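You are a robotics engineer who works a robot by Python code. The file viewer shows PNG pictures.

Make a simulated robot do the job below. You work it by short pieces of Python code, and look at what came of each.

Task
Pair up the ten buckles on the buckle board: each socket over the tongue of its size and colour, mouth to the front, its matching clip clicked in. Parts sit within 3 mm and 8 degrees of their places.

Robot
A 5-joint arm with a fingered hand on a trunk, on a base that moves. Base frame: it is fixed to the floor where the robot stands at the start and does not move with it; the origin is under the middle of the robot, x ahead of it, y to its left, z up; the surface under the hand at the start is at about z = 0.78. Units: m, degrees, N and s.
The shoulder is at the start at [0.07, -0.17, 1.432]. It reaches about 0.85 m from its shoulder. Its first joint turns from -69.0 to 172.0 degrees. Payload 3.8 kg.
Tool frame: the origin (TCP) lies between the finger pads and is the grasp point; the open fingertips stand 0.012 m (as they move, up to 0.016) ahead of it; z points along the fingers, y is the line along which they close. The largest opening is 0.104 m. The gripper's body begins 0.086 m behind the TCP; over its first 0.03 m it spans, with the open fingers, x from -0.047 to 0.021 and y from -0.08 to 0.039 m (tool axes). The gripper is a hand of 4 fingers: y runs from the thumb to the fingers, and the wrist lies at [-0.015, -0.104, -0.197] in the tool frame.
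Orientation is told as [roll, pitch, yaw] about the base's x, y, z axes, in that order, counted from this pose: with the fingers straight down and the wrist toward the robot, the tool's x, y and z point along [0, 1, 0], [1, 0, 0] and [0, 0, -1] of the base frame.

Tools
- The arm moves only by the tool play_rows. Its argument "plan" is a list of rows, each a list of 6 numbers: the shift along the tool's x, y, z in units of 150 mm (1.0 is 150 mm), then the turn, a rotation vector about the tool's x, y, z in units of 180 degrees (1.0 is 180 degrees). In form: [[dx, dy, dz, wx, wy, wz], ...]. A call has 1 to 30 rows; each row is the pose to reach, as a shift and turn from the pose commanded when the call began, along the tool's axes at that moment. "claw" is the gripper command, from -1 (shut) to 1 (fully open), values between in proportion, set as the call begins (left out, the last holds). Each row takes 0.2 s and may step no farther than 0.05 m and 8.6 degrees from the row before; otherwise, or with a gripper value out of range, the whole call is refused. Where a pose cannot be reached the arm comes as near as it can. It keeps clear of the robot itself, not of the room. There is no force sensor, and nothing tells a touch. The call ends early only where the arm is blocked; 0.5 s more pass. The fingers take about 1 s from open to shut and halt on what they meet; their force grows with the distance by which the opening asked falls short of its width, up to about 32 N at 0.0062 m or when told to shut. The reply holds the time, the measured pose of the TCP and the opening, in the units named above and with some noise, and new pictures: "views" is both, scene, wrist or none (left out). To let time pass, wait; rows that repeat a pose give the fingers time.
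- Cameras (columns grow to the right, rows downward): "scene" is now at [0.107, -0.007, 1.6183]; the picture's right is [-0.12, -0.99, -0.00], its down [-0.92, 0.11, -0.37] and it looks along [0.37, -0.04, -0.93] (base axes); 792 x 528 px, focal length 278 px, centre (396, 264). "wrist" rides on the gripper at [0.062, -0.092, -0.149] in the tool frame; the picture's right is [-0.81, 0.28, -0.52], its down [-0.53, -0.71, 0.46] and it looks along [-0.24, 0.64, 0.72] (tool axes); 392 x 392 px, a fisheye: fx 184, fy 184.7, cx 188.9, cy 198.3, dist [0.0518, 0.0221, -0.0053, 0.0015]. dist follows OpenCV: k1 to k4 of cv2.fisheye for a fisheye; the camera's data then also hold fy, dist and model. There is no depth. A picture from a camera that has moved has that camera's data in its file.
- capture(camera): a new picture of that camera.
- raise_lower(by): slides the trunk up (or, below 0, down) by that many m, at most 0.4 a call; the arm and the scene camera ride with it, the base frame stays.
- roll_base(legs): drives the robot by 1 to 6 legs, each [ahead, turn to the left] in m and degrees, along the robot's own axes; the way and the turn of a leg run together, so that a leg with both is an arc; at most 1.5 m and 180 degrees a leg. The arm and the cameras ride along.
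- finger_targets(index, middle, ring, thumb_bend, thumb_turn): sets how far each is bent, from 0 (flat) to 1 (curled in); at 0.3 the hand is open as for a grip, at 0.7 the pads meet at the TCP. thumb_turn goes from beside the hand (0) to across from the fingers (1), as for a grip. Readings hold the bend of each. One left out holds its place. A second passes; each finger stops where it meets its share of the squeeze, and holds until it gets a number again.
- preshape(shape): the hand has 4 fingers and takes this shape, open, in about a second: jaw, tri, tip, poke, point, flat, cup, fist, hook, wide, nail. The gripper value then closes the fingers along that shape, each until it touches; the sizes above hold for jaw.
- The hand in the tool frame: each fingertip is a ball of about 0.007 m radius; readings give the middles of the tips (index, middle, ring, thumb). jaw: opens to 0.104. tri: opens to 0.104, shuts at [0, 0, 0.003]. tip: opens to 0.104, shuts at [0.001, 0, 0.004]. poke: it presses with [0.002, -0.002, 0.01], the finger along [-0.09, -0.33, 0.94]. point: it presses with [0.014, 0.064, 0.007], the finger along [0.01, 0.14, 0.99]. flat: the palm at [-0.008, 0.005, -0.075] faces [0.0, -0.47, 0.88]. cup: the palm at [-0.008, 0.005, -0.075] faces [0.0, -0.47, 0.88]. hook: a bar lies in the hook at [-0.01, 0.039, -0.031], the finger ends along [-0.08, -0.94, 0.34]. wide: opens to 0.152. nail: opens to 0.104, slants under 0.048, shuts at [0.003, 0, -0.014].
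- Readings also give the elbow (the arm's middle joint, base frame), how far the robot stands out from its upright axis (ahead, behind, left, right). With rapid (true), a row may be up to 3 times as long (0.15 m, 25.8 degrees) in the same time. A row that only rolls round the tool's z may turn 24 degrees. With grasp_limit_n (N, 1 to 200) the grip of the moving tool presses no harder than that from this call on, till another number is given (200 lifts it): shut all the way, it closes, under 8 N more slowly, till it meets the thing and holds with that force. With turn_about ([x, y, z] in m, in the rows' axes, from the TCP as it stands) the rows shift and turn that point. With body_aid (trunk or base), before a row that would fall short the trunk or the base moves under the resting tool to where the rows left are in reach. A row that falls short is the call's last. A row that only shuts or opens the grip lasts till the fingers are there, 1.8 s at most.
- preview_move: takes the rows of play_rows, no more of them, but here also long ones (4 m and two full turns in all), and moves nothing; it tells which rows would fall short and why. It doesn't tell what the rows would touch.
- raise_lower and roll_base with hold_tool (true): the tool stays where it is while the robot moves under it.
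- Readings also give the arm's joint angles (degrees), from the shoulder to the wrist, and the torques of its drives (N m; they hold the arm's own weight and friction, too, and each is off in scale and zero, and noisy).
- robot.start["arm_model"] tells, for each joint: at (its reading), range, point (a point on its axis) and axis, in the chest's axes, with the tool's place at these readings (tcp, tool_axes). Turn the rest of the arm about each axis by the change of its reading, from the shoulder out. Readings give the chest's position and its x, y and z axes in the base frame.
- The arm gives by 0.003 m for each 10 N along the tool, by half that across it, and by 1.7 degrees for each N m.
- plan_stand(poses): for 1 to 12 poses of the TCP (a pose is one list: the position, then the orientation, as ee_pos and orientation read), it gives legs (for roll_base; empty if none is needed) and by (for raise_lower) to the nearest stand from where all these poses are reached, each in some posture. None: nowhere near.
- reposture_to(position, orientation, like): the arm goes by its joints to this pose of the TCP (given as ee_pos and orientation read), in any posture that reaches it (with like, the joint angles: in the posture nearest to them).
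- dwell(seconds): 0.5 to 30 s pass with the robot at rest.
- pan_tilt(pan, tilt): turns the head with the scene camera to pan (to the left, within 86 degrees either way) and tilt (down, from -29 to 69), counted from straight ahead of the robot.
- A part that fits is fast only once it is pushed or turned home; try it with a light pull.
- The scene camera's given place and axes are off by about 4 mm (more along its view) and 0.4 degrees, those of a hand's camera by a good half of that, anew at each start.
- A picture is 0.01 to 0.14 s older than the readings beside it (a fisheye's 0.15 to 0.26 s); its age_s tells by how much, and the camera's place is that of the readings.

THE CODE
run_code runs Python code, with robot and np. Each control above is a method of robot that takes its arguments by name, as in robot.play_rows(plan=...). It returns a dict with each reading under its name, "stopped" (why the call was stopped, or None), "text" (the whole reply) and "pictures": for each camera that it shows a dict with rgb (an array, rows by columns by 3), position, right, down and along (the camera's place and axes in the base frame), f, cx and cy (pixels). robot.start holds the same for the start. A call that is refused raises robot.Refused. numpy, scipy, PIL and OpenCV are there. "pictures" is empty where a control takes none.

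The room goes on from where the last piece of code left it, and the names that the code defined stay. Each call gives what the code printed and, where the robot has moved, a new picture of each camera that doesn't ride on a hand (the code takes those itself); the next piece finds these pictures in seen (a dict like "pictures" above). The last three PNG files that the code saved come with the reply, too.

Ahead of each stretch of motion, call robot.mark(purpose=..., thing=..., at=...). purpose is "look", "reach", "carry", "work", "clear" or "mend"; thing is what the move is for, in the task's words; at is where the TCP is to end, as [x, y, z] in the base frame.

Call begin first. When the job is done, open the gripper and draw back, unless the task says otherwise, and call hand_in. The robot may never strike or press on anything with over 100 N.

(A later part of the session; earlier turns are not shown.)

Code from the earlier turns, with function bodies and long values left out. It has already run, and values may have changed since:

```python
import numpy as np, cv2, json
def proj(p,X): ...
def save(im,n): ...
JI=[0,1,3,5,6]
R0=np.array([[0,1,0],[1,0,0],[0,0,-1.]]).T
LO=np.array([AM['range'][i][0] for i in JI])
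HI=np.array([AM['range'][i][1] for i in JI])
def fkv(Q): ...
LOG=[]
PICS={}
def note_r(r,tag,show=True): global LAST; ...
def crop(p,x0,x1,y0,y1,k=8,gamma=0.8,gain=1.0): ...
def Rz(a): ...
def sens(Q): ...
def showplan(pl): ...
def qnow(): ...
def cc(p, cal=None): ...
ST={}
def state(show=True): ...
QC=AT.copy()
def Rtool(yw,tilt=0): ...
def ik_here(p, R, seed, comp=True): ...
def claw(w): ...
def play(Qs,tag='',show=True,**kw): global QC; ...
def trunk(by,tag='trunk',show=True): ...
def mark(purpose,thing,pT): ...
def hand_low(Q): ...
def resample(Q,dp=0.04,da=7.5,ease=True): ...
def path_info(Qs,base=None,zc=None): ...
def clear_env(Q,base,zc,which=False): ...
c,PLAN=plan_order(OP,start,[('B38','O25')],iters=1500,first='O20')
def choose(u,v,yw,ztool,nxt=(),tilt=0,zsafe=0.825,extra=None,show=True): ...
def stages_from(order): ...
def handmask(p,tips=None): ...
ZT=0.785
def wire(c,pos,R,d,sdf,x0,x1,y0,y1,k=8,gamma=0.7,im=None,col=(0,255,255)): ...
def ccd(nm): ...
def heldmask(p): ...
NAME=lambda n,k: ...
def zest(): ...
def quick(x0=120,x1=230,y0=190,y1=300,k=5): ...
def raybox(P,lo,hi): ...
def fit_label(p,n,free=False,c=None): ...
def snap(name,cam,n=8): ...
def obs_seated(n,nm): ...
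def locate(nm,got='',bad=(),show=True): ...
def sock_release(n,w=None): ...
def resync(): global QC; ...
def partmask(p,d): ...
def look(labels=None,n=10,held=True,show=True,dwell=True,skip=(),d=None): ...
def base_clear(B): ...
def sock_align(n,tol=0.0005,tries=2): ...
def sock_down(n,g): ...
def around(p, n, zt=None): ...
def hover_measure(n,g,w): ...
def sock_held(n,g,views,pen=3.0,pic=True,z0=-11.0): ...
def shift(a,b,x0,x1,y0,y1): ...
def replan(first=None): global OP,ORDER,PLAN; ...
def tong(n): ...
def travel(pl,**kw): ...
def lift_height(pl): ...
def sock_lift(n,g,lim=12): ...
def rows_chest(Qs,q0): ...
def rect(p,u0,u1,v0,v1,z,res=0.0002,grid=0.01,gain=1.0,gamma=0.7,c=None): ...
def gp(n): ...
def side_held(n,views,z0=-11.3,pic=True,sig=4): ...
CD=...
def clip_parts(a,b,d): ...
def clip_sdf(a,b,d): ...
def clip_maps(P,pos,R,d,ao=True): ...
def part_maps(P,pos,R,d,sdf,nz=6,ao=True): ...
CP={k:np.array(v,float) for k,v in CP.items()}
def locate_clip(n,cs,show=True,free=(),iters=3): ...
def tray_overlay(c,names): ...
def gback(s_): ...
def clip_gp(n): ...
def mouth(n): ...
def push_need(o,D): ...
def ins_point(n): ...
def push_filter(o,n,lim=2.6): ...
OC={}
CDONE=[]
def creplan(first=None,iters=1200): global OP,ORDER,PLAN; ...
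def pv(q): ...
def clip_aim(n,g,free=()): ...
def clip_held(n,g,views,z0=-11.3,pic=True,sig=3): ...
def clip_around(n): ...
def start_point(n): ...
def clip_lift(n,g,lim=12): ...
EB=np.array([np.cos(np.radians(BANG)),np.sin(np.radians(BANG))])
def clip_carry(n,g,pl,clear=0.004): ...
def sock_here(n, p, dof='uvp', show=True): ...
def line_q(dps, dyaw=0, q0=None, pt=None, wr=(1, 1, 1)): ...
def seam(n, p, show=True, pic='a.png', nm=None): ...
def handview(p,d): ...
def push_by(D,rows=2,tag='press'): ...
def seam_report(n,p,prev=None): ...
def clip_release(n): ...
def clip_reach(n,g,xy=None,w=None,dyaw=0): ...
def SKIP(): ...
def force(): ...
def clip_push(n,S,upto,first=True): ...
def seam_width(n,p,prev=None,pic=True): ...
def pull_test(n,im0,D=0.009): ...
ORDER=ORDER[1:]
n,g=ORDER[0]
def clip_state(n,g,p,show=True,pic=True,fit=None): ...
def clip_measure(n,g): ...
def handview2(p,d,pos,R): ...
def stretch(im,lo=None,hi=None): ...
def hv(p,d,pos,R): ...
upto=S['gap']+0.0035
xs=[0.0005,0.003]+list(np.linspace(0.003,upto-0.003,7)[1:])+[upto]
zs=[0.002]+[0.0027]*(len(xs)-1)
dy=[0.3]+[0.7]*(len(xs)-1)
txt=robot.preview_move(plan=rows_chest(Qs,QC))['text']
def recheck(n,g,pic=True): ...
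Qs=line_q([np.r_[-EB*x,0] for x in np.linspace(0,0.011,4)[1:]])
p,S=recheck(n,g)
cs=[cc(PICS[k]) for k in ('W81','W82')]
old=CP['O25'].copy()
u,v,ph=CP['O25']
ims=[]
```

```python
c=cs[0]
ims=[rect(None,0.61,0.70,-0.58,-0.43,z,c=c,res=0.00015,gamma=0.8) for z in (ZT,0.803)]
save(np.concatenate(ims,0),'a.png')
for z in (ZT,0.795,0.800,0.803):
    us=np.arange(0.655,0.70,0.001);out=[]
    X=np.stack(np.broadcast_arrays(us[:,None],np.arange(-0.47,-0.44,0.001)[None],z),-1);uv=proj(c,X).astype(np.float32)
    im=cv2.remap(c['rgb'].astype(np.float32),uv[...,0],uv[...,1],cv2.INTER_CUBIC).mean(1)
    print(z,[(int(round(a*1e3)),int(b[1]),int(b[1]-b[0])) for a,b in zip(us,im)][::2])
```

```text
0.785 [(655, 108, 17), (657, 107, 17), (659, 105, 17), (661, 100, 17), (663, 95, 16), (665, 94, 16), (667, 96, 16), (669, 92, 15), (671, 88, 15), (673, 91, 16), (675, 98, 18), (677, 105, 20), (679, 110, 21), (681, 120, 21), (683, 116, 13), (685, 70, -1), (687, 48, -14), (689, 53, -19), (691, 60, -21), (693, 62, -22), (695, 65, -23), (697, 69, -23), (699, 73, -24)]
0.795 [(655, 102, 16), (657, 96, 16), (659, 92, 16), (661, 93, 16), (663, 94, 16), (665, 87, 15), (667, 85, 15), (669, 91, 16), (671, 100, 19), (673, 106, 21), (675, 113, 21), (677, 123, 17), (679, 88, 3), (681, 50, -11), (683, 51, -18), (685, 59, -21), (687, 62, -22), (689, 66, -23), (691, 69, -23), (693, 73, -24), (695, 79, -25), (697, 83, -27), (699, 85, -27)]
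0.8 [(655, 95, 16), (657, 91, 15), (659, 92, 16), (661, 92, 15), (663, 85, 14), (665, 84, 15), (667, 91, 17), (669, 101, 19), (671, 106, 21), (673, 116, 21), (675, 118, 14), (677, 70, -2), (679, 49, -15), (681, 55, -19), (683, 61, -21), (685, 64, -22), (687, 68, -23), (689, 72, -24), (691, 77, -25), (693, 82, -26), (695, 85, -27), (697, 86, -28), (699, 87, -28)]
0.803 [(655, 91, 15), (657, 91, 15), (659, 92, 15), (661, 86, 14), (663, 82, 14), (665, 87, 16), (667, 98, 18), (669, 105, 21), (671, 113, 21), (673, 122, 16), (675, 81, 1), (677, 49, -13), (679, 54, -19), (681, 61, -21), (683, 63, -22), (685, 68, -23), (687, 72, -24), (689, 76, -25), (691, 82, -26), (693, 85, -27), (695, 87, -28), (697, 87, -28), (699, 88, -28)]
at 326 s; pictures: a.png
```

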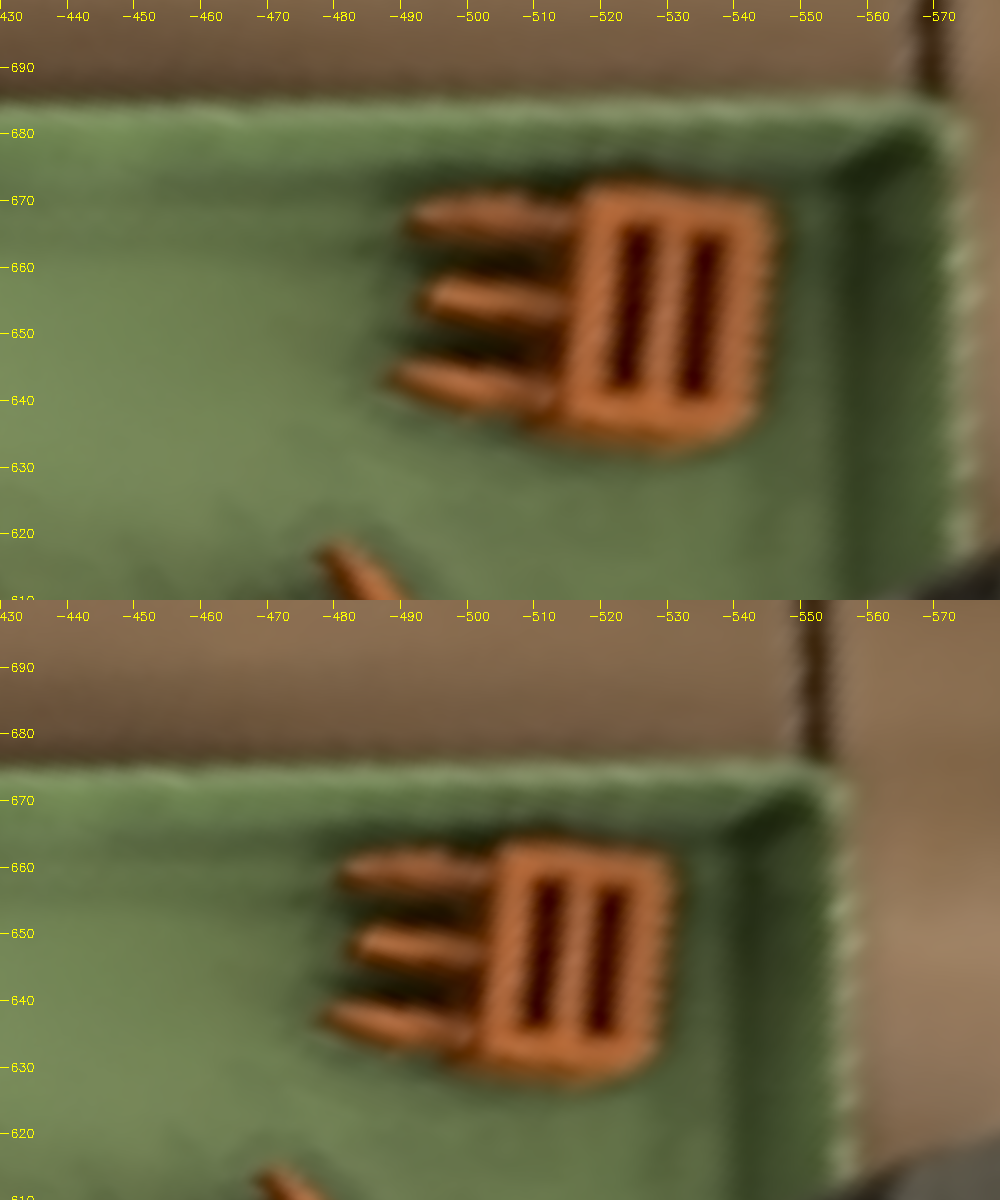

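```python
CP['O25']=np.array([0.6508,-0.5093,83.6]);ORDER=ORDER[1:];n,g=ORDER[0];print(ORDER)
def need_extra(D,ang=0):
    def extra(o):
        H=np.radians(o['b'][:,2]-ang);du=np.c_[np.cos(H),-np.sin(H)];dz=o['dz'];sl=(dz[:,:2]*du).sum(1)
        rot=np.degrees(np.abs(sl)*D/np.linalg.norm(dz[:,2:],axis=1));Ji,_=sens(o['q']);dq=np.abs(np.degrees(np.einsum('nkj,nj->nk',Ji[:,:,:2],du)))*D
        return 0.7*rot+100*(rot>4)+100*((np.minimum(o['q']-LO,HI-o['q'])-dq).min(1)<3.5)
    return extra
yw=CP[n][2]+g;ty=np.array([np.cos(np.radians(yw)),np.sin(np.radians(yw))]);wO=(CD[25]['W']+12)/1e3
touch=clip_gp(n)+ty*0.010;xy=touch-ty*(wO/2+0.007);print(touch,xy)
pl=choose(*xy,yw,0.805,stages_from(ORDER)[1:6],extra=need_extra(0.022))
print(pl['zt'],ST['cp'][2])
```

```text
[('O25', 270), ('O50', 90), ('B25', 90), ('B32', 270), ('B38', 90), ('B20', 270), ('O20', 270)]
[ 0.65938612 -0.52246413] [ 0.62997059 -0.51916464]
legs [[0.0, 32.77], [-0.1222, 0.0], [0.0, -41.42]] base first; base [-0.    -0.245 53.   ] q [-53.  66.  72. -16. 115.] zc 1.345 lift 0.117 rows 13 low 0.825 wall 0.146 dz [ 1.05 -0.81  0.35  0.48 -0.15]
1.379000220036683 1.2619225389205473
at 326 s; pictures: none, as the robot has not moved
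```

```python
pl0=choose(*xy,yw,0.805,stages_from(ORDER)[1:6])
o=OC['O25',270][0];print(len(o['c']),o['b'][np.argsort(o['c'])[:5]].round(3))
print([ (k,[len(x['c']) for x in v]) for k,v in OC.items() if k[0] not in CDONE])
import time;t=time.time();ORD0=list(ORDER);creplan();print(time.time()-t);showplan(PLAN)
```

```text
legs [[-0.045, -12.5]] base first; base [-0.035 -0.16  49.145] q [-58.  74.  59.  -0. 121.] zc 1.294 lift 0.066 rows 13 low 0.825 wall 0.146 dz [ 0.56 -0.87  0.17  0.18 -0.03]
260 [[ 0.04  -0.14  13.   ]
 [ 0.04  -0.14   8.   ]
 [ 0.04  -0.14  18.   ]
 [ 0.04  -0.14  23.   ]
 [ 0.04  -0.105 13.   ]]
[(('O50', 90), [411, 384]), (('O50', 270), [0, 62]), (('O20', 90), [1, 436]), (('O20', 270), [719, 30]), (('O25', 90), [0, 179]), (('O25', 270), [260, 19]), (('B20', 90), [1, 159]), (('B20', 270), [951, 40]), (('B32', 90), [46, 141]), (('B32', 270), [1170, 65]), (('B38', 90), [255, 364]), (('B38', 270), [1203, 15]), (('B25', 90), [1365, 452]), (('B25', 270), [271, 53])]
89.7 [('O25', 270), ('B20', 270), ('B38', 90), ('B25', 90), ('B32', 270), ('O50', 90), ('O20', 270)]
9.704628467559814
O25 g 270 pick [-0.04 -0.18 48.  ] [-60.  81.  60.   2. 125.] zc 1.26 | place [-0.04 -0.18 73.  ] [ 27.  22.  33. -94. 147.] zc 1.42
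B20 g 270 pick [ 0.   -0.04 33.  ] [-42.  48.  77.  -7.  66.] zc 1.41 | place [-0.04 -0.07 53.  ] [   2.   25.   71. -101.  135.] zc 1.41
B38 g 90 pick [-0.08 -0.11 38.  ] [-24.  32.  88. -85. 126.] zc 1.41 | place [-0.12 -0.18 88.  ] [-54.  62.  98.  -7.  60.] zc 1.35
B25 g 90 pick [-0.2  -0.46 63.  ] [-59.  69.  78.  25.  53.] zc 1.33 | place [-0.12 -0.25 73.  ] [-59.  67. 101.   0.  52.] zc 1.33
B32 g 270 pick [-0.12 -0.25 48.  ] [-50.  66.  64.  16.  78.] zc 1.33 | place [-0.04 -0.14 48.  ] [ -3.  26.  73. -97. 133.] zc 1.42
O50 g 90 pick [-0.04 -0.14 48.  ] [-59.  79.  86. -25. 122.] zc 1.30 | place [-0.12 -0.25 53.  ] [-61.  86. 115.  -4.  54.] zc 1.27
O20 g 270 pick [-0.12 -0.25 53.  ] [-60.  81.  87. -25. 124.] zc 1.29 | place [-0.16 -0.32 78.  ] [ 35.  22.  24. -93. 150.] zc 1.40
at 326 s; pictures: none, as the robot has not moved
```

```python
n,g=ORDER[0];assert n=='O25'
pl=choose(*xy,yw,0.805,stages_from(ORDER)[1:6])
ib=np.array([wO/2+0.007,0,-0.0035])
b_=ST['base'].copy();ST['base']=pl['base'];Qs=line_q([[-0.011,0,0],[-0.022,0,0]],q0=pl['q'],pt=ib);ST['base']=b_;print(line_q.rot,Qs.round(1),LO,HI)
by=lift_height(pl);mark('clear',NAME(CDONE[-1],'clip'),ST['p']+[0,0,by]);trunk(by,show=False)
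pB50=look(held=False,dwell=False,labels=[]);save(crop(pB50,110,260,170,310,7,gamma=0.5),'b.png')
mark('reach',NAME(n,'clip'),[*xy,0.805])
travel(pl,claw=claw(wO),show=False);print('  tcp',(ST['p']*1e3).round(1),'base',ST['base'].round(3))
e,et,ey=clip_aim(n,g)
```

```text
legs [[-0.045, -12.5]] base first; base [-0.035 -0.16  49.145] q [-58.  74.  59.  -0. 121.] zc 1.294 lift 0.066 rows 13 low 0.825 wall 0.146 dz [ 0.56 -0.87  0.17  0.18 -0.03]
[ 0.14258161  6.67642318 -0.36160824] [[-63.   77.5  61.5  -0.3 126.5]
 [-67.8  80.4  61.9   2.7 131.2]] [ -66.  -23.    2. -115. -172.] [170. 147. 144. 115. 172.]
W94 [] [] tcp [471.3 -22.5 875.9] yaw 89.55 -read [ 0. -0.  0.] -cmd [-0.7  0.6 -0.6]
  landed off [-0.6 -1.2  0.1]
  tcp [ 543.8 -264.5  845.2] base [-0.035 -0.16  49.306]
O25 shoulder [ 651.4 -509.5   84. ] rms 6.7 {}
  to go: table [ 106.4 -256.8] tool [-244.8 -131.3] yaw -56.8
at 331 s; pictures: scene, b.png, a.png
```

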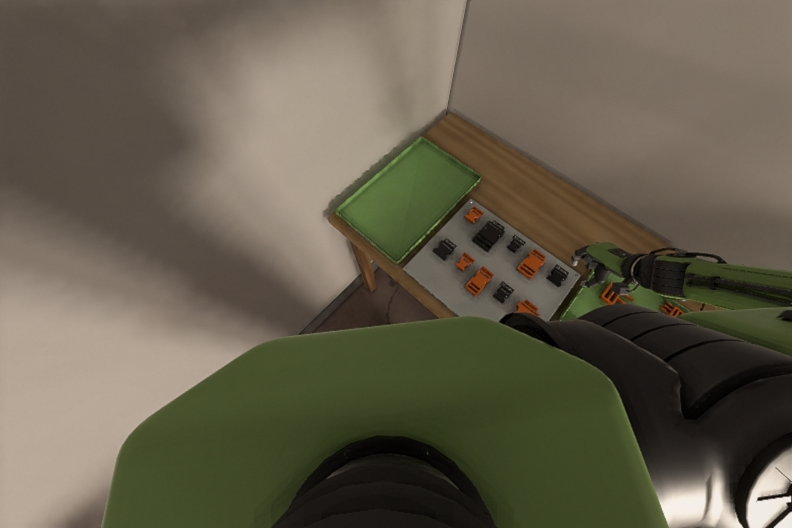

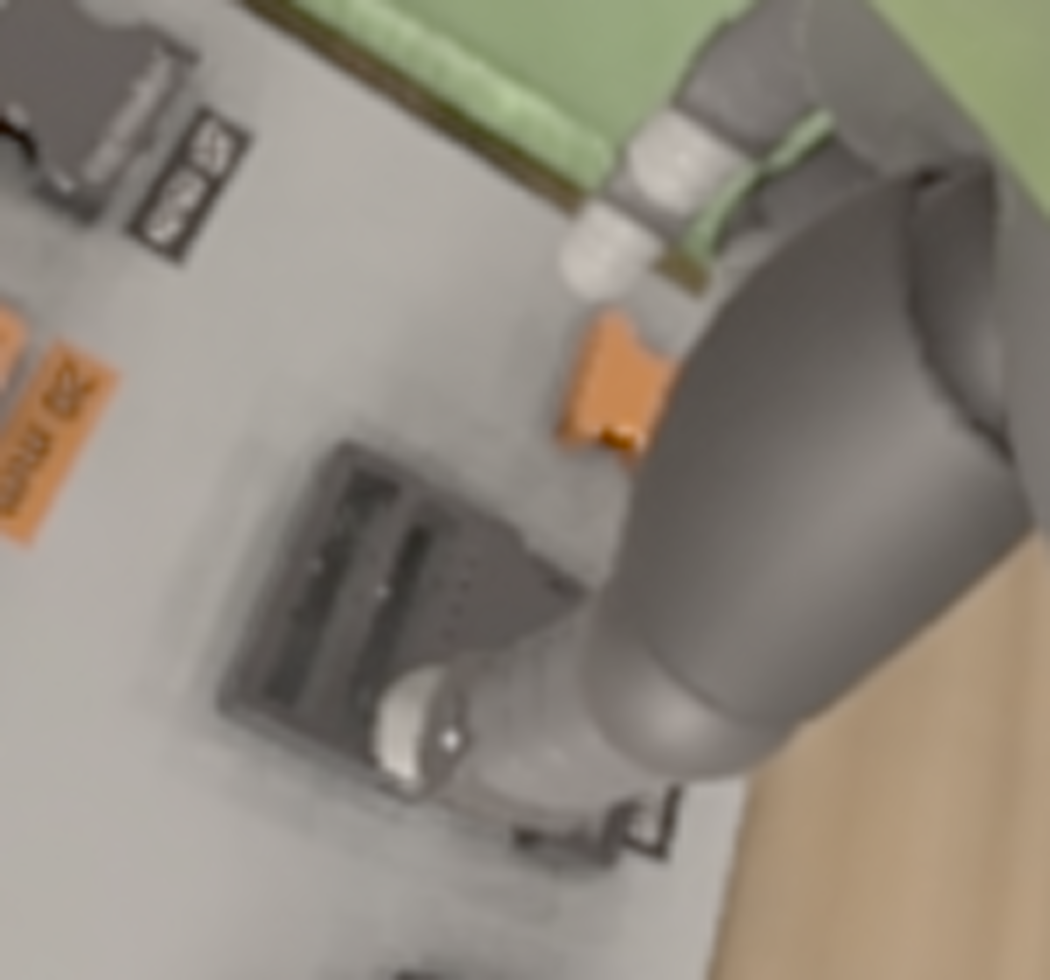

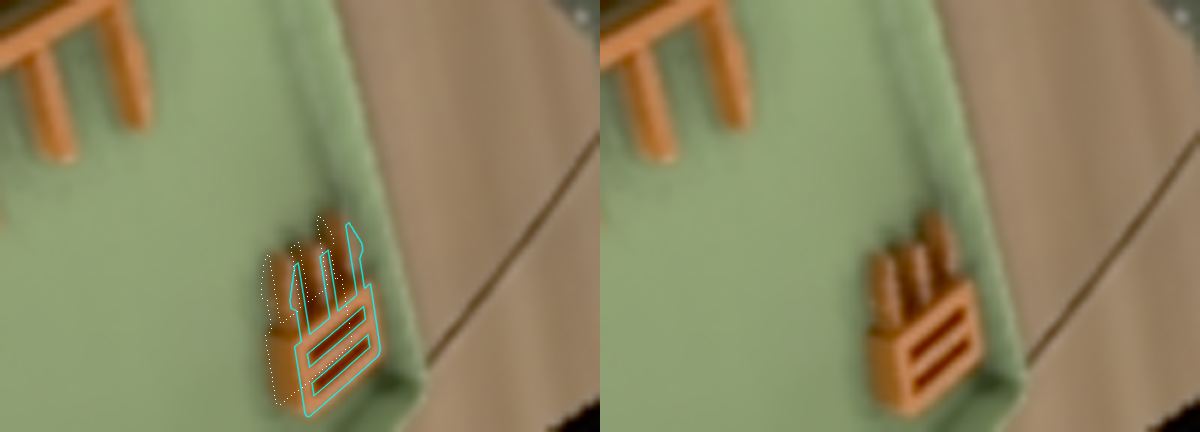

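```python
print(QC.round(1),qnow().round(1),ST['err'])
for d_ in LOG[-3:]: print(d_['tag'],d_['clock'],d_['stopped'],np.round(d_['pT']*1e3))
print(LOG[-2]['text'][:2500])
print(pl['Qs'].round(1))
```

```text
[-57.8  74.4  59.3  -0.4 121.4] [-58.2  85.5  92.4  -1.1  84.6] [-0.08694919  0.25362765  0.00088713]
roll 328.6 None [ 455. -164.  877.]
arm 330.1 None [ 544. -265.  845.]
dwell 330.6 None [ 544. -265.  846.]
Traceback (most recent call last):
  File "code152", line 3, in <module>
    print(LOG[-2]['text'][:2500])
          ~~~~~~~^^^^^^^^
KeyError: 'text'
at 331 s; pictures: none, as the robot has not moved
```

```python
def play(Qs,tag='',show=True,**kw):
    global QC
    Qs=np.atleast_2d(Qs)
    for i in range(0,len(Qs),30):
        r=robot.play_rows(plan=rows_chest(Qs[i:i+30],QC),**kw);QC=Qs[i:i+30][-1].copy();note_r(r,tag,False)
        short=[v for k,v in r.items() if k.startswith('out of reach')]
        if short or r['stopped']:
            QC=qnow().astype(float);state(False);resync();raise Exception(('SHORT',short,r['stopped']))
    if show: print(tag,'t',r['clock'],'w',r['gripper_width'],'dq',(qnow()-QC).round(1),'tq',[r['joint torques'][i] for i in JI])
    state(show);return r
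print([(d_['clock'],d_['tag']) for d_ in LOG if any(k.startswith('out of reach') for k in d_)])
QC=np.mean([np.array(d_['joint angles'])[JI] for d_ in LOG[-2:]],0);state();resync();print(QC.round(2),ST['err'])
print(robot.preview_move(plan=rows_chest(pl['Qs'][4:],QC))['text'][:400])
pl2=choose(*xy,yw,0.805,stages_from(ORDER)[1:6],extra=need_extra(0.022))
for du in (0,0.005,0.01): 
    for dy in (-10,0,10,20):
        try:
            t_=np.array([np.cos(np.radians(yw+dy)),np.sin(np.radians(yw+dy))]);q,z=ik_here(touch-t_*0.0295+[du,0],Rtool(yw+dy),pl['q'],comp=False);Qs=line_q([[-0.01,0,0],[-0.02,0,0]],q0=q,pt=ib);print(du,dy,q.round(),round(z,3),line_q.rot.round(1),Qs[-1].round())
        except AssertionError as e: print(du,dy,'no')
```

```text
[(330.1, 'arm')]
  tcp [ 543.7 -264.8  845.6] yaw 50.83 tilt [ 0.72 -5.15] | base [ -34.7 -160.5   49.3] zc 1333.7 | err [ 0.6 -0.4 -1.1] [-0.05  0.06  0.03]
[-58.23  85.51  92.38  -1.06  84.63] [ 0.00081989  0.00011253 -0.00081071]
would fall short: row 5, 7 (row 5: the arm can't take that pose from this posture; short by 0.011 m and 2.0 degrees; no clear posture reaches the last pose from here; with body_aid the robot looks for a place from which the rows are in reach)
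fingertips at the last pose, as now bent (base frame): [[0.721, -0.435, 0.838], [0.687, -0.444, 0.889], [0.684, -0.461, 0.897], [0.661, -0.436, 0.839]]
legs [[0.09, -32.5]] base first; base [ 0.04  -0.112 16.805] q [-61. 111.  86. -10. 131.] zc 1.203 lift 0.000 rows 6 low 0.839 wall 0.146 dz [ 0.51 -0.24  0.05 -0.17  0.09]
0 -10 no
0 0 [-58.  74.  59.  -0. 121.] 0.844 [-0.3  5.8 -0.6] [-67.  80.  62.   1. 130.]
0 10 [-53.  71.  52.  11. 108.] 0.844 [1.1 4.9 1. ] [-59.  74.  54.  14. 113.]
0 20 [-51.  71.  46.  22.  99.] 0.856 [2.  3.8 2. ] [-54.  72.  45.  28. 101.]
0.005 -10 no
0.005 0 [-58.  75.  59.   0. 122.] 0.849 [ 0.5  6.3 -0.1] [-67.  81.  61.   4. 131.]
0.005 10 [-53.  72.  52.  11. 109.] 0.85 [1.4 5.  1.2] [-59.  75.  53.  16. 114.]
0.005 20 [-51.  72.  46.  23. 100.] 0.862 [2.1 3.8 2. ] [-54.  72.  45.  29. 102.]
0.01 -10 no
0.01 0 [-59.  76.  58.   1. 123.] 0.854 [1.2 6.7 0.4] [-67.  81.  59.   7. 132.]
0.01 10 [-54.  73.  52.  12. 110.] 0.855 [1.6 5.1 1.4] [-59.  75.  52.  17. 115.]
0.01 20 [-52.  72.  45.  23. 101.] 0.868 [2.2 3.8 2.1] [-55.  73.  44.  29. 103.]
at 331 s; pictures: scene
```

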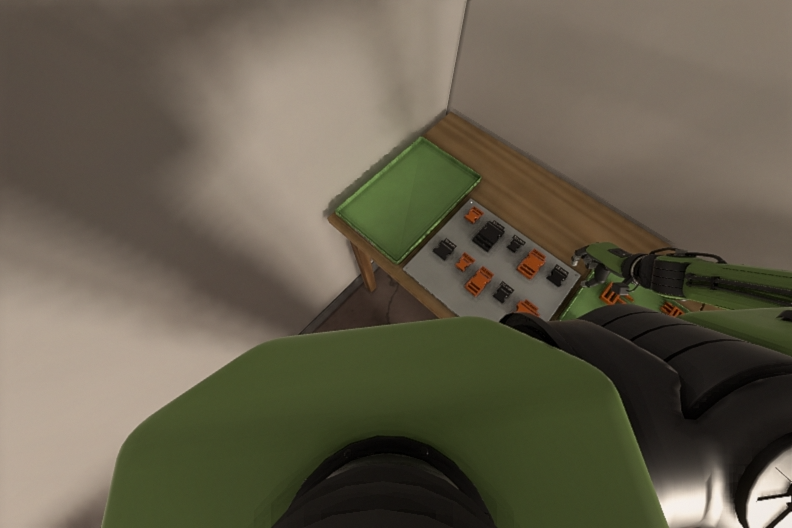

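```python
def pv(Qs,q0=None): return robot.preview_move(plan=rows_chest(Qs,QC if q0 is None else q0))['text'].split('\n')[0][:150]
def lin(q1,k,q0=None):
    q0=QC if q0 is None else q0;return q0+np.linspace(0,1,k+1)[1:,None]*(np.array(q1)-q0)
def svs(q):
    P,R,pts,axs=fkv(q);J=np.r_[np.cross(axs[0],P[0]-pts[0]).T/0.3,axs[0].T];return np.linalg.svd(J)[1]
for q in pl['Qs'][::2]: print(q.round(),svs(q).round(3))
for k in (8,10,14,20,28): print(k,pv(lin(pl['q'],k)))
for q1 in ([-53,71,52,11,108],[-51,71,46,22,99],pl2['q']):
    for k in (9,14): print(np.round(q1),k,pv(lin(q1,k)))
```

```text
[-57.  88. 108.  -3.  68.] [2.288 2.171 1.315 0.418 0.413]
[-57.  87.  98.  -1.  78.] [2.301 2.272 1.332 0.417 0.404]
[-58.  85.  89.  -0.  88.] [2.404 2.279 1.346 0.419 0.385]
[-58.  83.  80.   0.  98.] [2.511 2.277 1.358 0.423 0.36 ]
[-58.  81.  72.   0. 107.] [2.612 2.276 1.363 0.429 0.332]
[-58.  77.  65.   0. 115.] [2.708 2.283 1.362 0.438 0.302]
[-58.  74.  59.  -0. 121.] [2.775 2.298 1.355 0.448 0.279]
8 would fall short: row 5, 7 (row 5: the arm can't take that pose from this posture; short by 0.011 m and 2.0 degrees; no clear posture reaches the last
10 would fall short: row 5, 6, 7 (row 5: the arm can't take that pose from this posture; short by 0.009 m and 2.0 degrees; no clear posture reaches the l
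14 would fall short: row 5, 6, 7, 9 (row 5: the arm can't take that pose from this posture; short by 0.009 m and 2.0 degrees; no clear posture reaches th
20 would fall short: row 5, 6, 7, 9 (row 5: the arm can't take that pose from this posture; short by 0.007 m and 1.0 degrees; no clear posture reaches th
28 would fall short: row 5, 6, 7, 9, 11 (row 5: the arm can't take that pose from this posture; short by 0.009 m and 2.0 degrees; no clear posture reache
[-53  71  52  11 108] 9 would fall short: row 5, 7 (row 5: the arm can't take that pose from this posture; short by 0.01 m and 2.0 degrees; no clear posture reaches the last 
[-53  71  52  11 108] 14 would fall short: row 5, 6, 7 (row 5: the arm can't take that pose from this posture; short by 0.01 m and 2.0 degrees; no clear posture reaches the la
[-51  71  46  22  99] 9 would fall short: row 7 (row 7: the arm can't take that pose from this posture; short by 0.012 m and 1.0 degrees; no clear posture reaches the last po
[-51  71  46  22  99] 14 would fall short: row 5, 6, 7 (row 5: the arm can't take that pose from this posture; short by 0.01 m and 1.0 degrees; no clear posture reaches the la
[-61. 111.  86. -10. 131.] 9 would fall short: row 5, 6, 7 (row 5: the arm can't take that pose from this posture; short by 0.021 m and 3.0 degrees; no clear posture reaches the l
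[-61. 111.  86. -10. 131.] 14 would fall short: row 5, 6, 7, 9, 10, 11 (row 5: the arm can't take that pose from this posture; short by 0.013 m and 2.0 degrees; no clear posture re
at 331 s; pictures: scene
```

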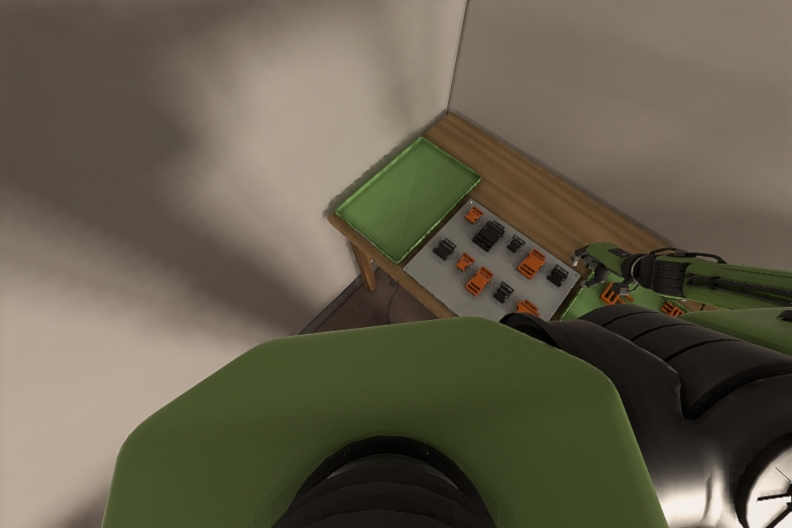

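```python
print('zero',pv(np.tile(QC,(10,1))))
for f in (0.02,0.1,0.2,0.3,0.5): print(f,pv(lin(QC+f*(pl['q']-QC),10)))
for k in (1,2,3,4,5,6): print('k',k,pv(lin(pl['q'],k)))
for j in range(5):
    for s in (-8,8):
        d_=np.zeros(5);d_[j]=s;print(j,s,pv(lin(QC+d_,8))[:110])
```

```text
zero every row is in reach
0.02 would fall short: row 7 (row 7: the arm can't take that pose from this posture; short by 0.003 m and 0.0 degrees; no clear posture reaches the last po
0.1 would fall short: row 5, 6, 7, 9, 10 (row 5: the arm can't take that pose from this posture; short by 0.004 m and 1.0 degrees; no clear posture reache
0.2 would fall short: row 5, 6, 7, 9, 10 (row 5: the arm can't take that pose from this posture; short by 0.006 m and 1.0 degrees; no clear posture reache
0.3 would fall short: row 5, 6, 7, 9, 10 (row 5: the arm can't take that pose from this posture; short by 0.008 m and 2.0 degrees; no clear posture reache
0.5 would fall short: row 5, 6, 7, 9 (row 5: the arm can't take that pose from this posture; short by 0.007 m and 1.0 degrees; no clear posture reaches th
k 1 would fall short: row 1 (row 1: the arm can't take that pose from this posture; short by 0.263 m and 56.0 degrees; no clear posture reaches the last p
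k 2 would fall short: row 1 (row 1: the arm can't take that pose from this posture; short by 0.111 m and 24.0 degrees; no clear posture reaches the last p
k 3 would fall short: row 2 (row 2: the arm can't take that pose from this posture; short by 0.01 m and 2.0 degrees; no clear posture reaches the last pos
k 4 every row is in reach
k 5 would fall short: row 3 (row 3: the arm can't take that pose from this posture; short by 0.009 m and 2.0 degrees; no clear posture reaches the last po
k 6 would fall short: row 3, 4 (row 3: the arm can't take that pose from this posture; short by 0.033 m and 7.0 degrees; no clear posture reaches the last
0 -8 would fall short: row 5, 6, 7, 8 (row 5: the arm can't take that pose from this posture; short by 0.009 m and 
0 8 would fall short: row 5, 6, 7 (row 5: the arm can't take that pose from this posture; short by 0.01 m and 1.0 
1 -8 would fall short: row 5, 6, 7 (row 5: the arm can't take that pose from this posture; short by 0.007 m and 1.0
1 8 would fall short: row 5, 6, 7, 8 (row 5: the arm can't take that pose from this posture; short by 0.007 m and 
2 -8 would fall short: row 5, 6, 7 (row 5: the arm can't take that pose from this posture; short by 0.009 m and 1.0
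2 8 would fall short: row 5, 6, 7 (row 5: the arm can't take that pose from this posture; short by 0.01 m and 1.0 
3 -8 would fall short: row 5, 6, 7 (row 5: the arm can't take that pose from this posture; short by 0.005 m and 1.0
3 8 would fall short: row 5, 6, 7, 8 (row 5: the arm can't take that pose from this posture; short by 0.005 m and 
4 -8 would fall short: row 6, 7 (row 6: the arm can't take that pose from this posture; short by 0.003 m and 1.0 de
4 8 would fall short: row 5, 6, 7 (row 5: the arm can't take that pose from this posture; short by 0.003 m and 1.0
at 331 s; pictures: scene
```

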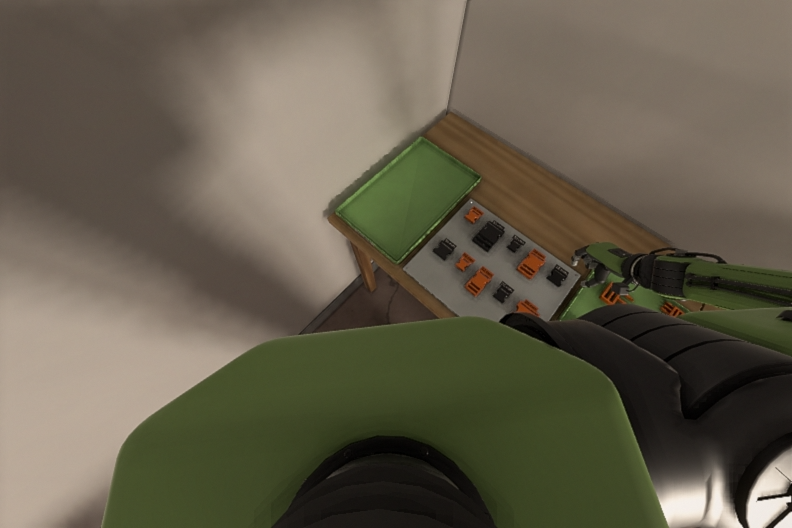

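```python
print([(d_['tag'],d_['chest position'][2],d_['trunk travel left (down, up)']) for d_ in LOG[-4:]])
Z=np.tile(QC,(4,1));L=lin(QC+0.2*(pl['q']-QC),10)
print('4 zero +10',pv(np.vstack([Z,L]))[:60])
print('doubled',pv(np.repeat(L,2,0))[:60])
for q1 in (pl['q'],[-40,60,70,-30,100],[-30,50,80,-60,120],[-50,60,90,0,70]):
    A=lin(q1,4);B=lin(np.array(q1)+[3,-3,-3,3,3],16,q0=np.array(q1,float));print(np.round(q1),pv(np.vstack([A,B]))[:80])
print(robot.preview_move(plan=rows_chest(L,QC))['text'])
print(robot.preview_move(plan=rows_chest(lin(pl['q'],30),QC))['text'])
print(robot.preview_move(plan=rows_chest(L[:4],QC))['text'])
```

```text
[('trunk', 1.3352, [-0.786, 0.154]), ('roll', 1.3345, [-0.786, 0.154]), ('arm', 1.3325, [-0.786, 0.154]), ('dwell', 1.3343, [-0.786, 0.154])]
4 zero +10 would fall short: row 10, 11, 12 (row 10: the arm can't take
doubled would fall short: row 5, 6, 7, 9, 10, 11, 12, 19, 20 (row 5:
[-58.  74.  59.  -0. 121.] every row is in reach
[-40  60  70 -30 100] every row is in reach
[-30  50  80 -60 120] every row is in reach
[-50  60  90   0  70] every row is in reach
would fall short: row 5, 6, 7, 9, 10 (row 5: the arm can't take that pose from this posture; short by 0.006 m and 1.0 degrees; no clear posture reaches the last pose from here; it does with the tool turned by [-21.0, -22.0, 3.0] degrees about the base axes; with body_aid the robot looks for a place from which the rows are in reach)
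fingertips at the last pose, as now bent (base frame): [[0.626, -0.215, 0.831], [0.612, -0.242, 0.884], [0.623, -0.255, 0.893], [0.585, -0.258, 0.837]]
would fall short: row 5, 6, 7, 9, 10, 11 (row 5: the arm can't take that pose from this posture; short by 0.009 m and 2.0 degrees; no clear posture reaches the last pose from here; with body_aid the robot looks for a place from which the rows are in reach)
fingertips at the last pose, as now bent (base frame): [[0.721, -0.435, 0.838], [0.687, -0.444, 0.889], [0.684, -0.461, 0.897], [0.661, -0.436, 0.839]]
every row is in reach
fingertips at the last pose, as now bent (base frame): [[0.604, -0.188, 0.834], [0.593, -0.216, 0.888], [0.605, -0.228, 0.896], [0.568, -0.235, 0.84]]
at 331 s; pictures: scene
```

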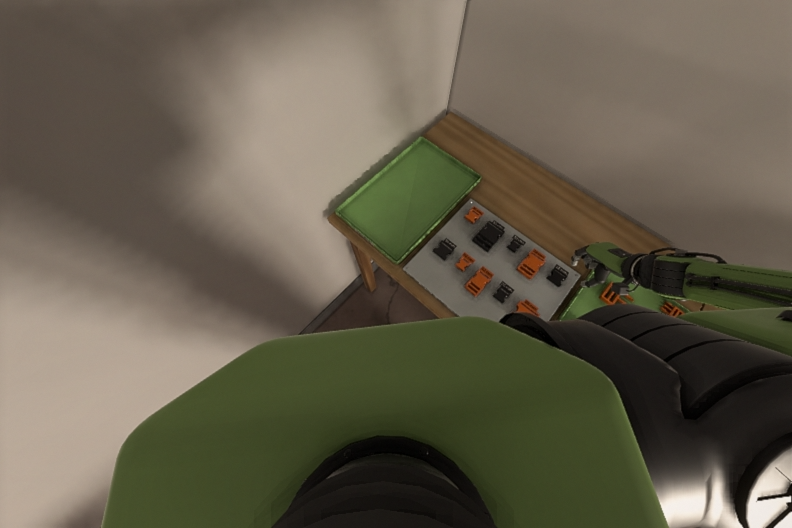

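```python
yd=yw+10;t_=np.array([np.cos(np.radians(yd)),np.sin(np.radians(yd))]);touch=clip_gp(n)+ty*0.009
qh,zh=ik_here(touch-t_*0.0295,Rtool(yd),pl['q'],comp=False);print(qh.round(1),zh)
rng=np.random.default_rng(0);good=[]
for it in range(60):
    mid=(QC+qh)/2+rng.normal(0,1,5)*[4,6,4,6,4]*(it>0);T=np.linspace(0,1,12)[:,None];Qb=(1-T)**2*QC+2*T*(1-T)*(2*mid-(QC+qh)/2)+T**2*qh
    if (Qb<LO+2).any() or ST['cp'][2]+hand_low(Qb).min()<0.823 or clear_env(Qb,np.tile(ST['base'],(12,1)),ST['cp'][2]).min()<0.02: continue
    Qs=resample(Qb);tx=pv(Qs)
    if tx.startswith('every'): good.append((np.abs(mid-(QC+qh)/2).sum(),Qs))
    print(it,(mid-(QC+qh)/2).round(),len(Qs),tx[:40])
    if len(good)>=5: break
```

```text
[-52.8  71.1  52.3  10.6 108.2] 0.8435762792103628
0 [0. 0. 0. 0. 0.] 9 would fall short: row 5, 7 (row 5: the a
1 [ 1.  8.  4. -4. -5.] 10 would fall short: row 5, 7 (row 5: the a
4 [-1.  8. -3.  2.  4.] 10 would fall short: row 5, 7 (row 5: the a
8 [-5.  9.  5.  5.  1.] 9 would fall short: row 5, 7 (row 5: the a
9 [-1.  9.  8. 11.  5.] 11 would fall short: row 5, 6, 7, 9 (row 5:
11 [ 2.  3.  3. -7. -3.] 9 would fall short: row 5, 7 (row 5: the a
13 [-1. 10.  5.  4. -9.] 10 would fall short: row 5, 7 (row 5: the a
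14 [ 0.  4.  4. -4.  7.] 10 would fall short: row 5, 6, 7 (row 5: th
17 [ 3.  3.  5. -5.  7.] 10 would fall short: row 5, 7 (row 5: the a
18 [-1.  9. -2. -4.  1.] 10 would fall short: row 5, 6, 7 (row 5: th
19 [ 4.  1. -2. -8. -6.] 10 would fall short: row 5, 7 (row 5: the a
20 [ 2.  6. -1. -6.  3.] 10 would fall short: row 5, 7 (row 5: the a
23 [-3.  9.  3.  5.  5.] 9 would fall short: row 5, 7 (row 5: the a
24 [ 3.  5.  0. -9. -1.] 10 would fall short: row 5, 7 (row 5: the a
27 [  4.   8.   5. -14.   5.] 11 would fall short: row 5, 6, 7 (row 5: th
28 [1. 3. 1. 2. 1.] 9 would fall short: row 5, 7 (row 5: the a
30 [-1.  1. -3. -3. -0.] 9 would fall short: row 5, 7 (row 5: the a
32 [ 2. -2. -2. -1.  7.] 9 would fall short: row 5, 7 (row 5: the a
33 [-0.  1. -6. 10.  4.] 9 would fall short: row 5, 7 (row 5: the a
34 [4. 0. 4. 2. 2.] 10 would fall short: row 5, 7 (row 5: the a
41 [-2.  1. -5. -3.  6.] 9 would fall short: row 5, 7 (row 5: the a
42 [ 1. 14. -3.  3. -1.] 12 would fall short: row 5, 6, 7, 9 (row 5:
43 [ 2. -0. -2. -5. 12.] 10 would fall short: row 5, 7 (row 5: the a
45 [ 5.  6. -1. -3. -4.] 11 would fall short: row 5, 7 (row 5: the a
54 [11.  6. -3. -8. -4.] 13 would fall short: row 5, 6, 7 (row 5: th
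55 [-0.  0. -3. -8.  6.] 9 would fall short: row 5, 7 (row 5: the a
at 331 s; pictures: scene
```

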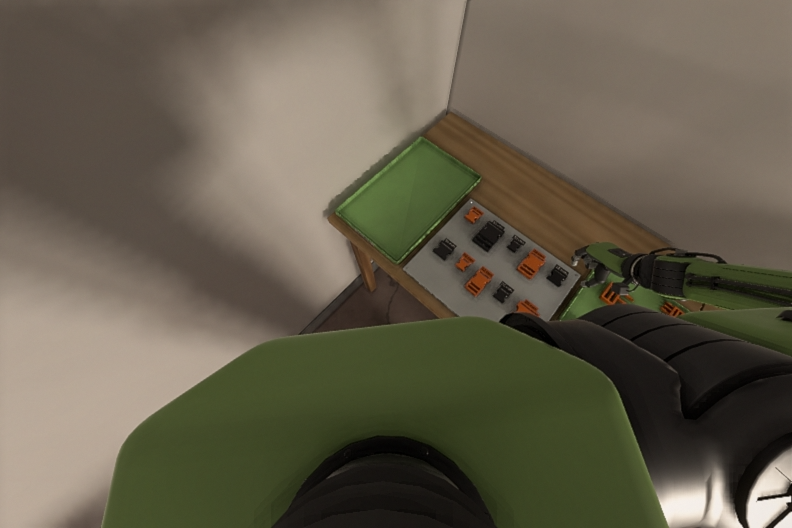

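```python
Qs=resample(np.array([QC,qh]),dp=0.046,da=8.2,ease=False);print(len(Qs),path_info(Qs),pv(Qs[:4]))
assert ST['cp'][2]+hand_low(Qs).min()>0.822
play(Qs[:4],'arm');print(pv(Qs[4:]),'|',pv(lin(qh,10)))
play(Qs[4:],'arm')
print(pv(lin(QC+[-3,2,1,2,3],12)))
e,et,ey=clip_aim(n,g);print((np.array(LAST['fingertips'])[[0,3]]*1e3).round(1))
```

```text
7 rows 7 low 0.824 wall 0.142 every row is in reach
Traceback (most recent call last):
  File "code159", line 3, in <module>
    play(Qs[:4],'arm');print(pv(Qs[4:]),'|',pv(lin(qh,10)))
    ~~~~^^^^^^^^^^^^^^
  File "code154", line 8, in play
    QC=qnow().astype(float);state(False);resync();raise Exception(('SHORT',short,r['stopped']))
                                                  ^^^^^^^^^^^^^^^^^^^^^^^^^^^^^^^^^^^^^^^^^^^^^
Exception: ('SHORT', ["row 1 (row 1: the arm can't take that pose from this posture; short by 0.01 m and 2.0 degrees)"], None)
at 331 s; pictures: scene
```

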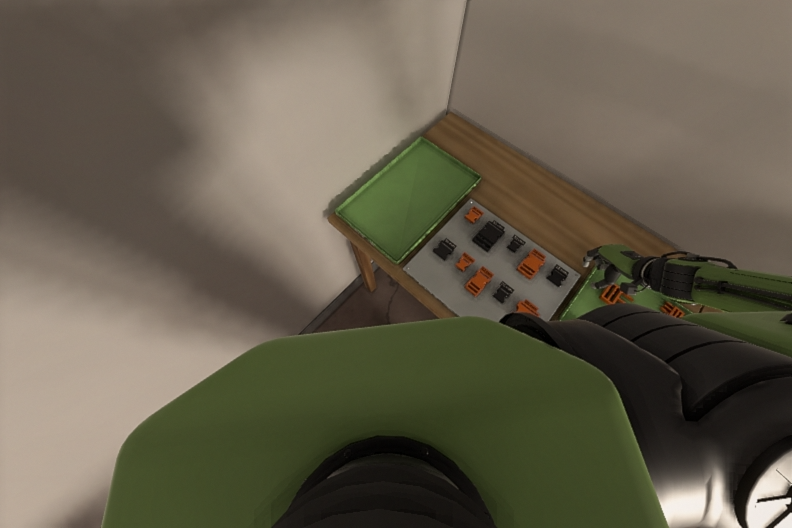

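```python
print(QC.round(2),'wanted',Qs[0].round(2),LAST['joint angles'],ST['p'],ST['err'],LAST['trunk travel left (down, up)'])
print(pv(lin(qh,7)));print(pv(lin(qh,14)));print(pv(lin(QC+0.1*(qh-QC),14)))
print(robot.start['arm_model'])
```

```text
[-57.51  83.81  88.41  -0.27  86.88] wanted [-57.46  83.45  86.66   0.61  87.99] [-57.5, 83.8, 0.0, 88.4, 0.0, -0.3, 86.9] [ 0.5606663  -0.28755857  0.8441915 ] [-0.00021664 -0.00037583  0.00052235] [-0.786, 0.154]
every row is in reach
every row is in reach
every row is in reach
{'at': [-52.99, 120.97, 0.0, 132.82, 0.0, -42.81, 120.97], 'range': [[-66.0, 170.0], [-23.0, 147.0], [0.0, 0.0], [2.0, 144.0], [0.0, 0.0], [-115.0, 115.0], [-172.0, 172.0]], 'point': [[0.0699, -0.1001, 0.0001], [0.0699, -0.1692, 0.0001], [0.1118, -0.2566, 0.0317], [0.2273, -0.4603, 0.0817], [0.2631, -0.4261, 0.0001], [0.2944, -0.3138, -0.1534], [0.3275, -0.3138, -0.1973]], 'axis': [[0.0, -1.0, 0.0002], [-0.602, 0.0002, 0.7985], [0.0, 0.0, 0.0], [0.6847, 0.5147, 0.516], [0.0, 0.0, 0.0], [0.6847, 0.5147, 0.516], [0.6019, 0.0, -0.7986]], 'slides': [False, False, False, False, False, False, False], 'tcp': [0.3988, -0.2988, -0.3506], 'tool_axes': [[-0.0001, 1.0, -0.0001], [1.0, 0.0001, 0.0001], [0.0001, -0.0001, -1.0]]}
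at 331 s; pictures: scene
```

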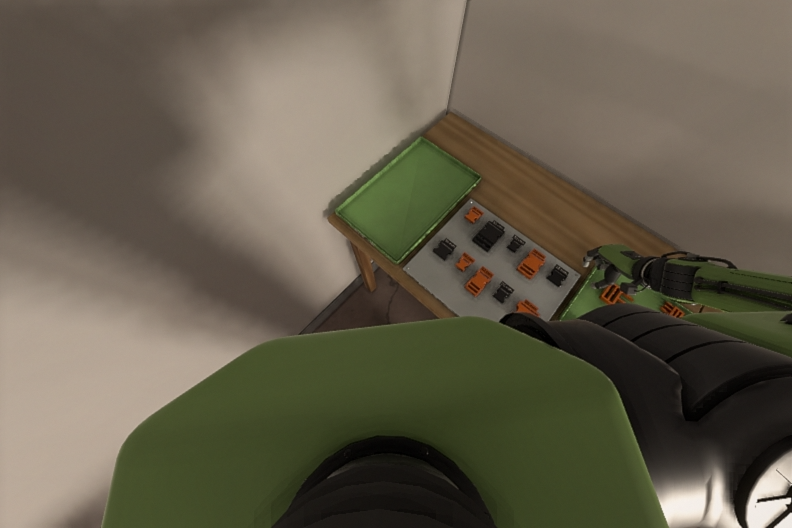

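```python
Qs=resample(np.array([QC,qh]),dp=0.034,da=6.5);print(len(Qs),path_info(Qs),pv(Qs))
assert ST['cp'][2]+hand_low(Qs).min()>0.821
play(Qs,'arm')
e,et,ey=clip_aim(n,g);print((np.array(LAST['fingertips'])[[0,3]]*1e3).round(1))
def tipw(i): return ST['p']+ST['R']@np.array(LAST['fingertips'][i])
print('index',tipw(0),'thumb',tipw(3),'want',clip_gp(n)+ty*0.009)
```

```text
9 rows 9 low 0.824 wall 0.143 every row is in reach
arm t 333.5 w 0.0448 dq [-0.2  0.3 -0.4  0.6  0.8] tq [-2.05, 10.51, -2.74, -0.25, 0.05]
  tcp [ 630.7 -524.3  844.7] yaw 3.47 tilt [ 0.4  -0.11] | base [ -34.7 -160.8   49.3] zc 1333.5 | err [1.1 0.2 1.4] [ 0.38  0.13 -0.13]
O25 shoulder [ 651.  -509.2   84.6] rms 8.5 {}
  to go: table [19.1  2.8] tool [ 1.6 19.3] yaw -8.9
[[ -0.7  29.2   4.4]
 [  0.7 -30.3   2.5]]
index [ 0.65994581 -0.52302429  0.84031819] thumb [ 0.60047352 -0.52521345  0.84233672] want [ 0.65883951 -0.52231393]
at 334 s; pictures: scene, a.png
```

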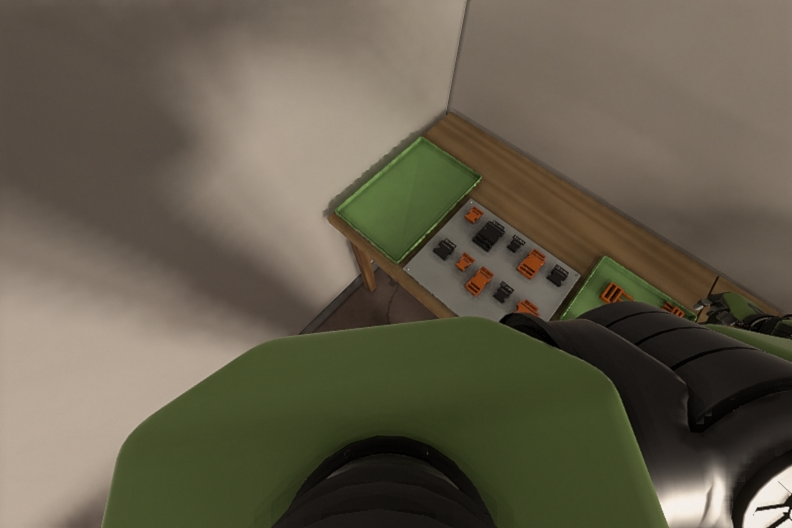

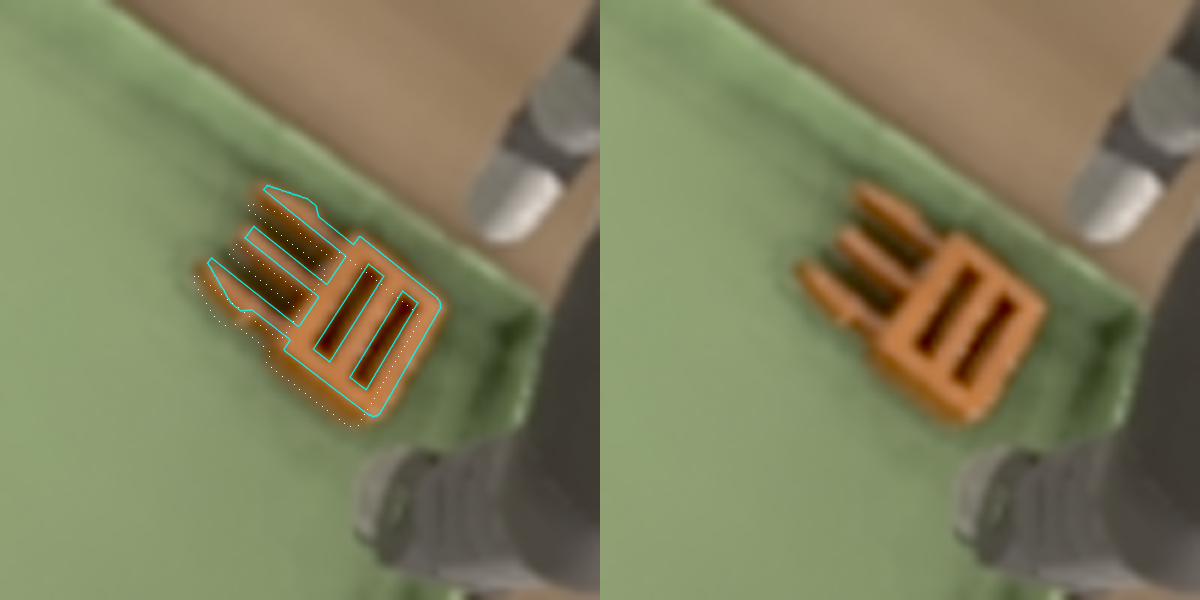

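```python
ib=R0@np.array(LAST['fingertips'][0]);zi=zest()+(tipw(0)-ST['p'])[2];print(zest(),zi)
force.t0=np.array(LAST['joint torques'])[JI]
trunk(0.8006-zi)
p=quick();p['mask']=handmask(p);print(force(),tipw(0),(np.array(LAST['fingertips'])[[0,3]]*1e3).round(1).tolist())
Qs=line_q([[-x,0,0] for x in (0.002,0.006,0.0105,0.015,0.019,0.021)],pt=ib);print(line_q.rot.round(1),Qs[-1].round(1),pv(Qs))
mark('work',NAME(n,'clip'),ST['p']+[-0.021,0,0.002])
play(Qs,'slide');print(force(),tipw(0),tipw(3))
CP[n]=CP[n]+[-0.018,0,0]
p=look([],held=False,show=False);save(crop(p,120,240,170,300,8,gamma=0.6),'a.png')
```

```text
0.8442959745976498 0.8398377928062791
trunk -0.0392 t 335.1 w 0.0446 dq [-0.1  0.3 -0.4  0.5  0.7] tq [-1.87, 8.59, -2.65, -0.07, -0.01] 
  tcp [ 632.  -524.4  807.7] yaw 3.43 tilt [0.22 0.02] | base [ -35.3 -160.4   49.3] zc 1294.1 | err [ 2.7 -0.1  3.3] [ 0.23  0.02 -0.18]
[-2.5 -0.7 -2. ] [ 0.66077079 -0.52283235  0.80359839] [[-0.2, 28.8, 4.1], [0.7, -30.3, 2.5]]
[1.2 5.2 1. ] [-58.9  73.8  53.7  14.5 113.2] every row is in reach
slide t 336.8 w 0.044 dq [ 0.3 -0.  -0.2 -0.   0.1] tq [-2.51, 7.76, -2.63, 0.13, 0.08]
  tcp [ 611.8 -523.9  808.1] yaw 4.56 tilt [ 1.59 -4.83] | base [ -35.2 -160.3   49.3] zc 1295.1 | err [2.9 1.  0.2] [ 0.09 -0.19 -0.16]
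[-5.2 -1.   0.7] [ 0.63779628 -0.52029163  0.80198513] [ 0.58145327 -0.52552416  0.80816139]
at 337 s; pictures: scene, a.png
```

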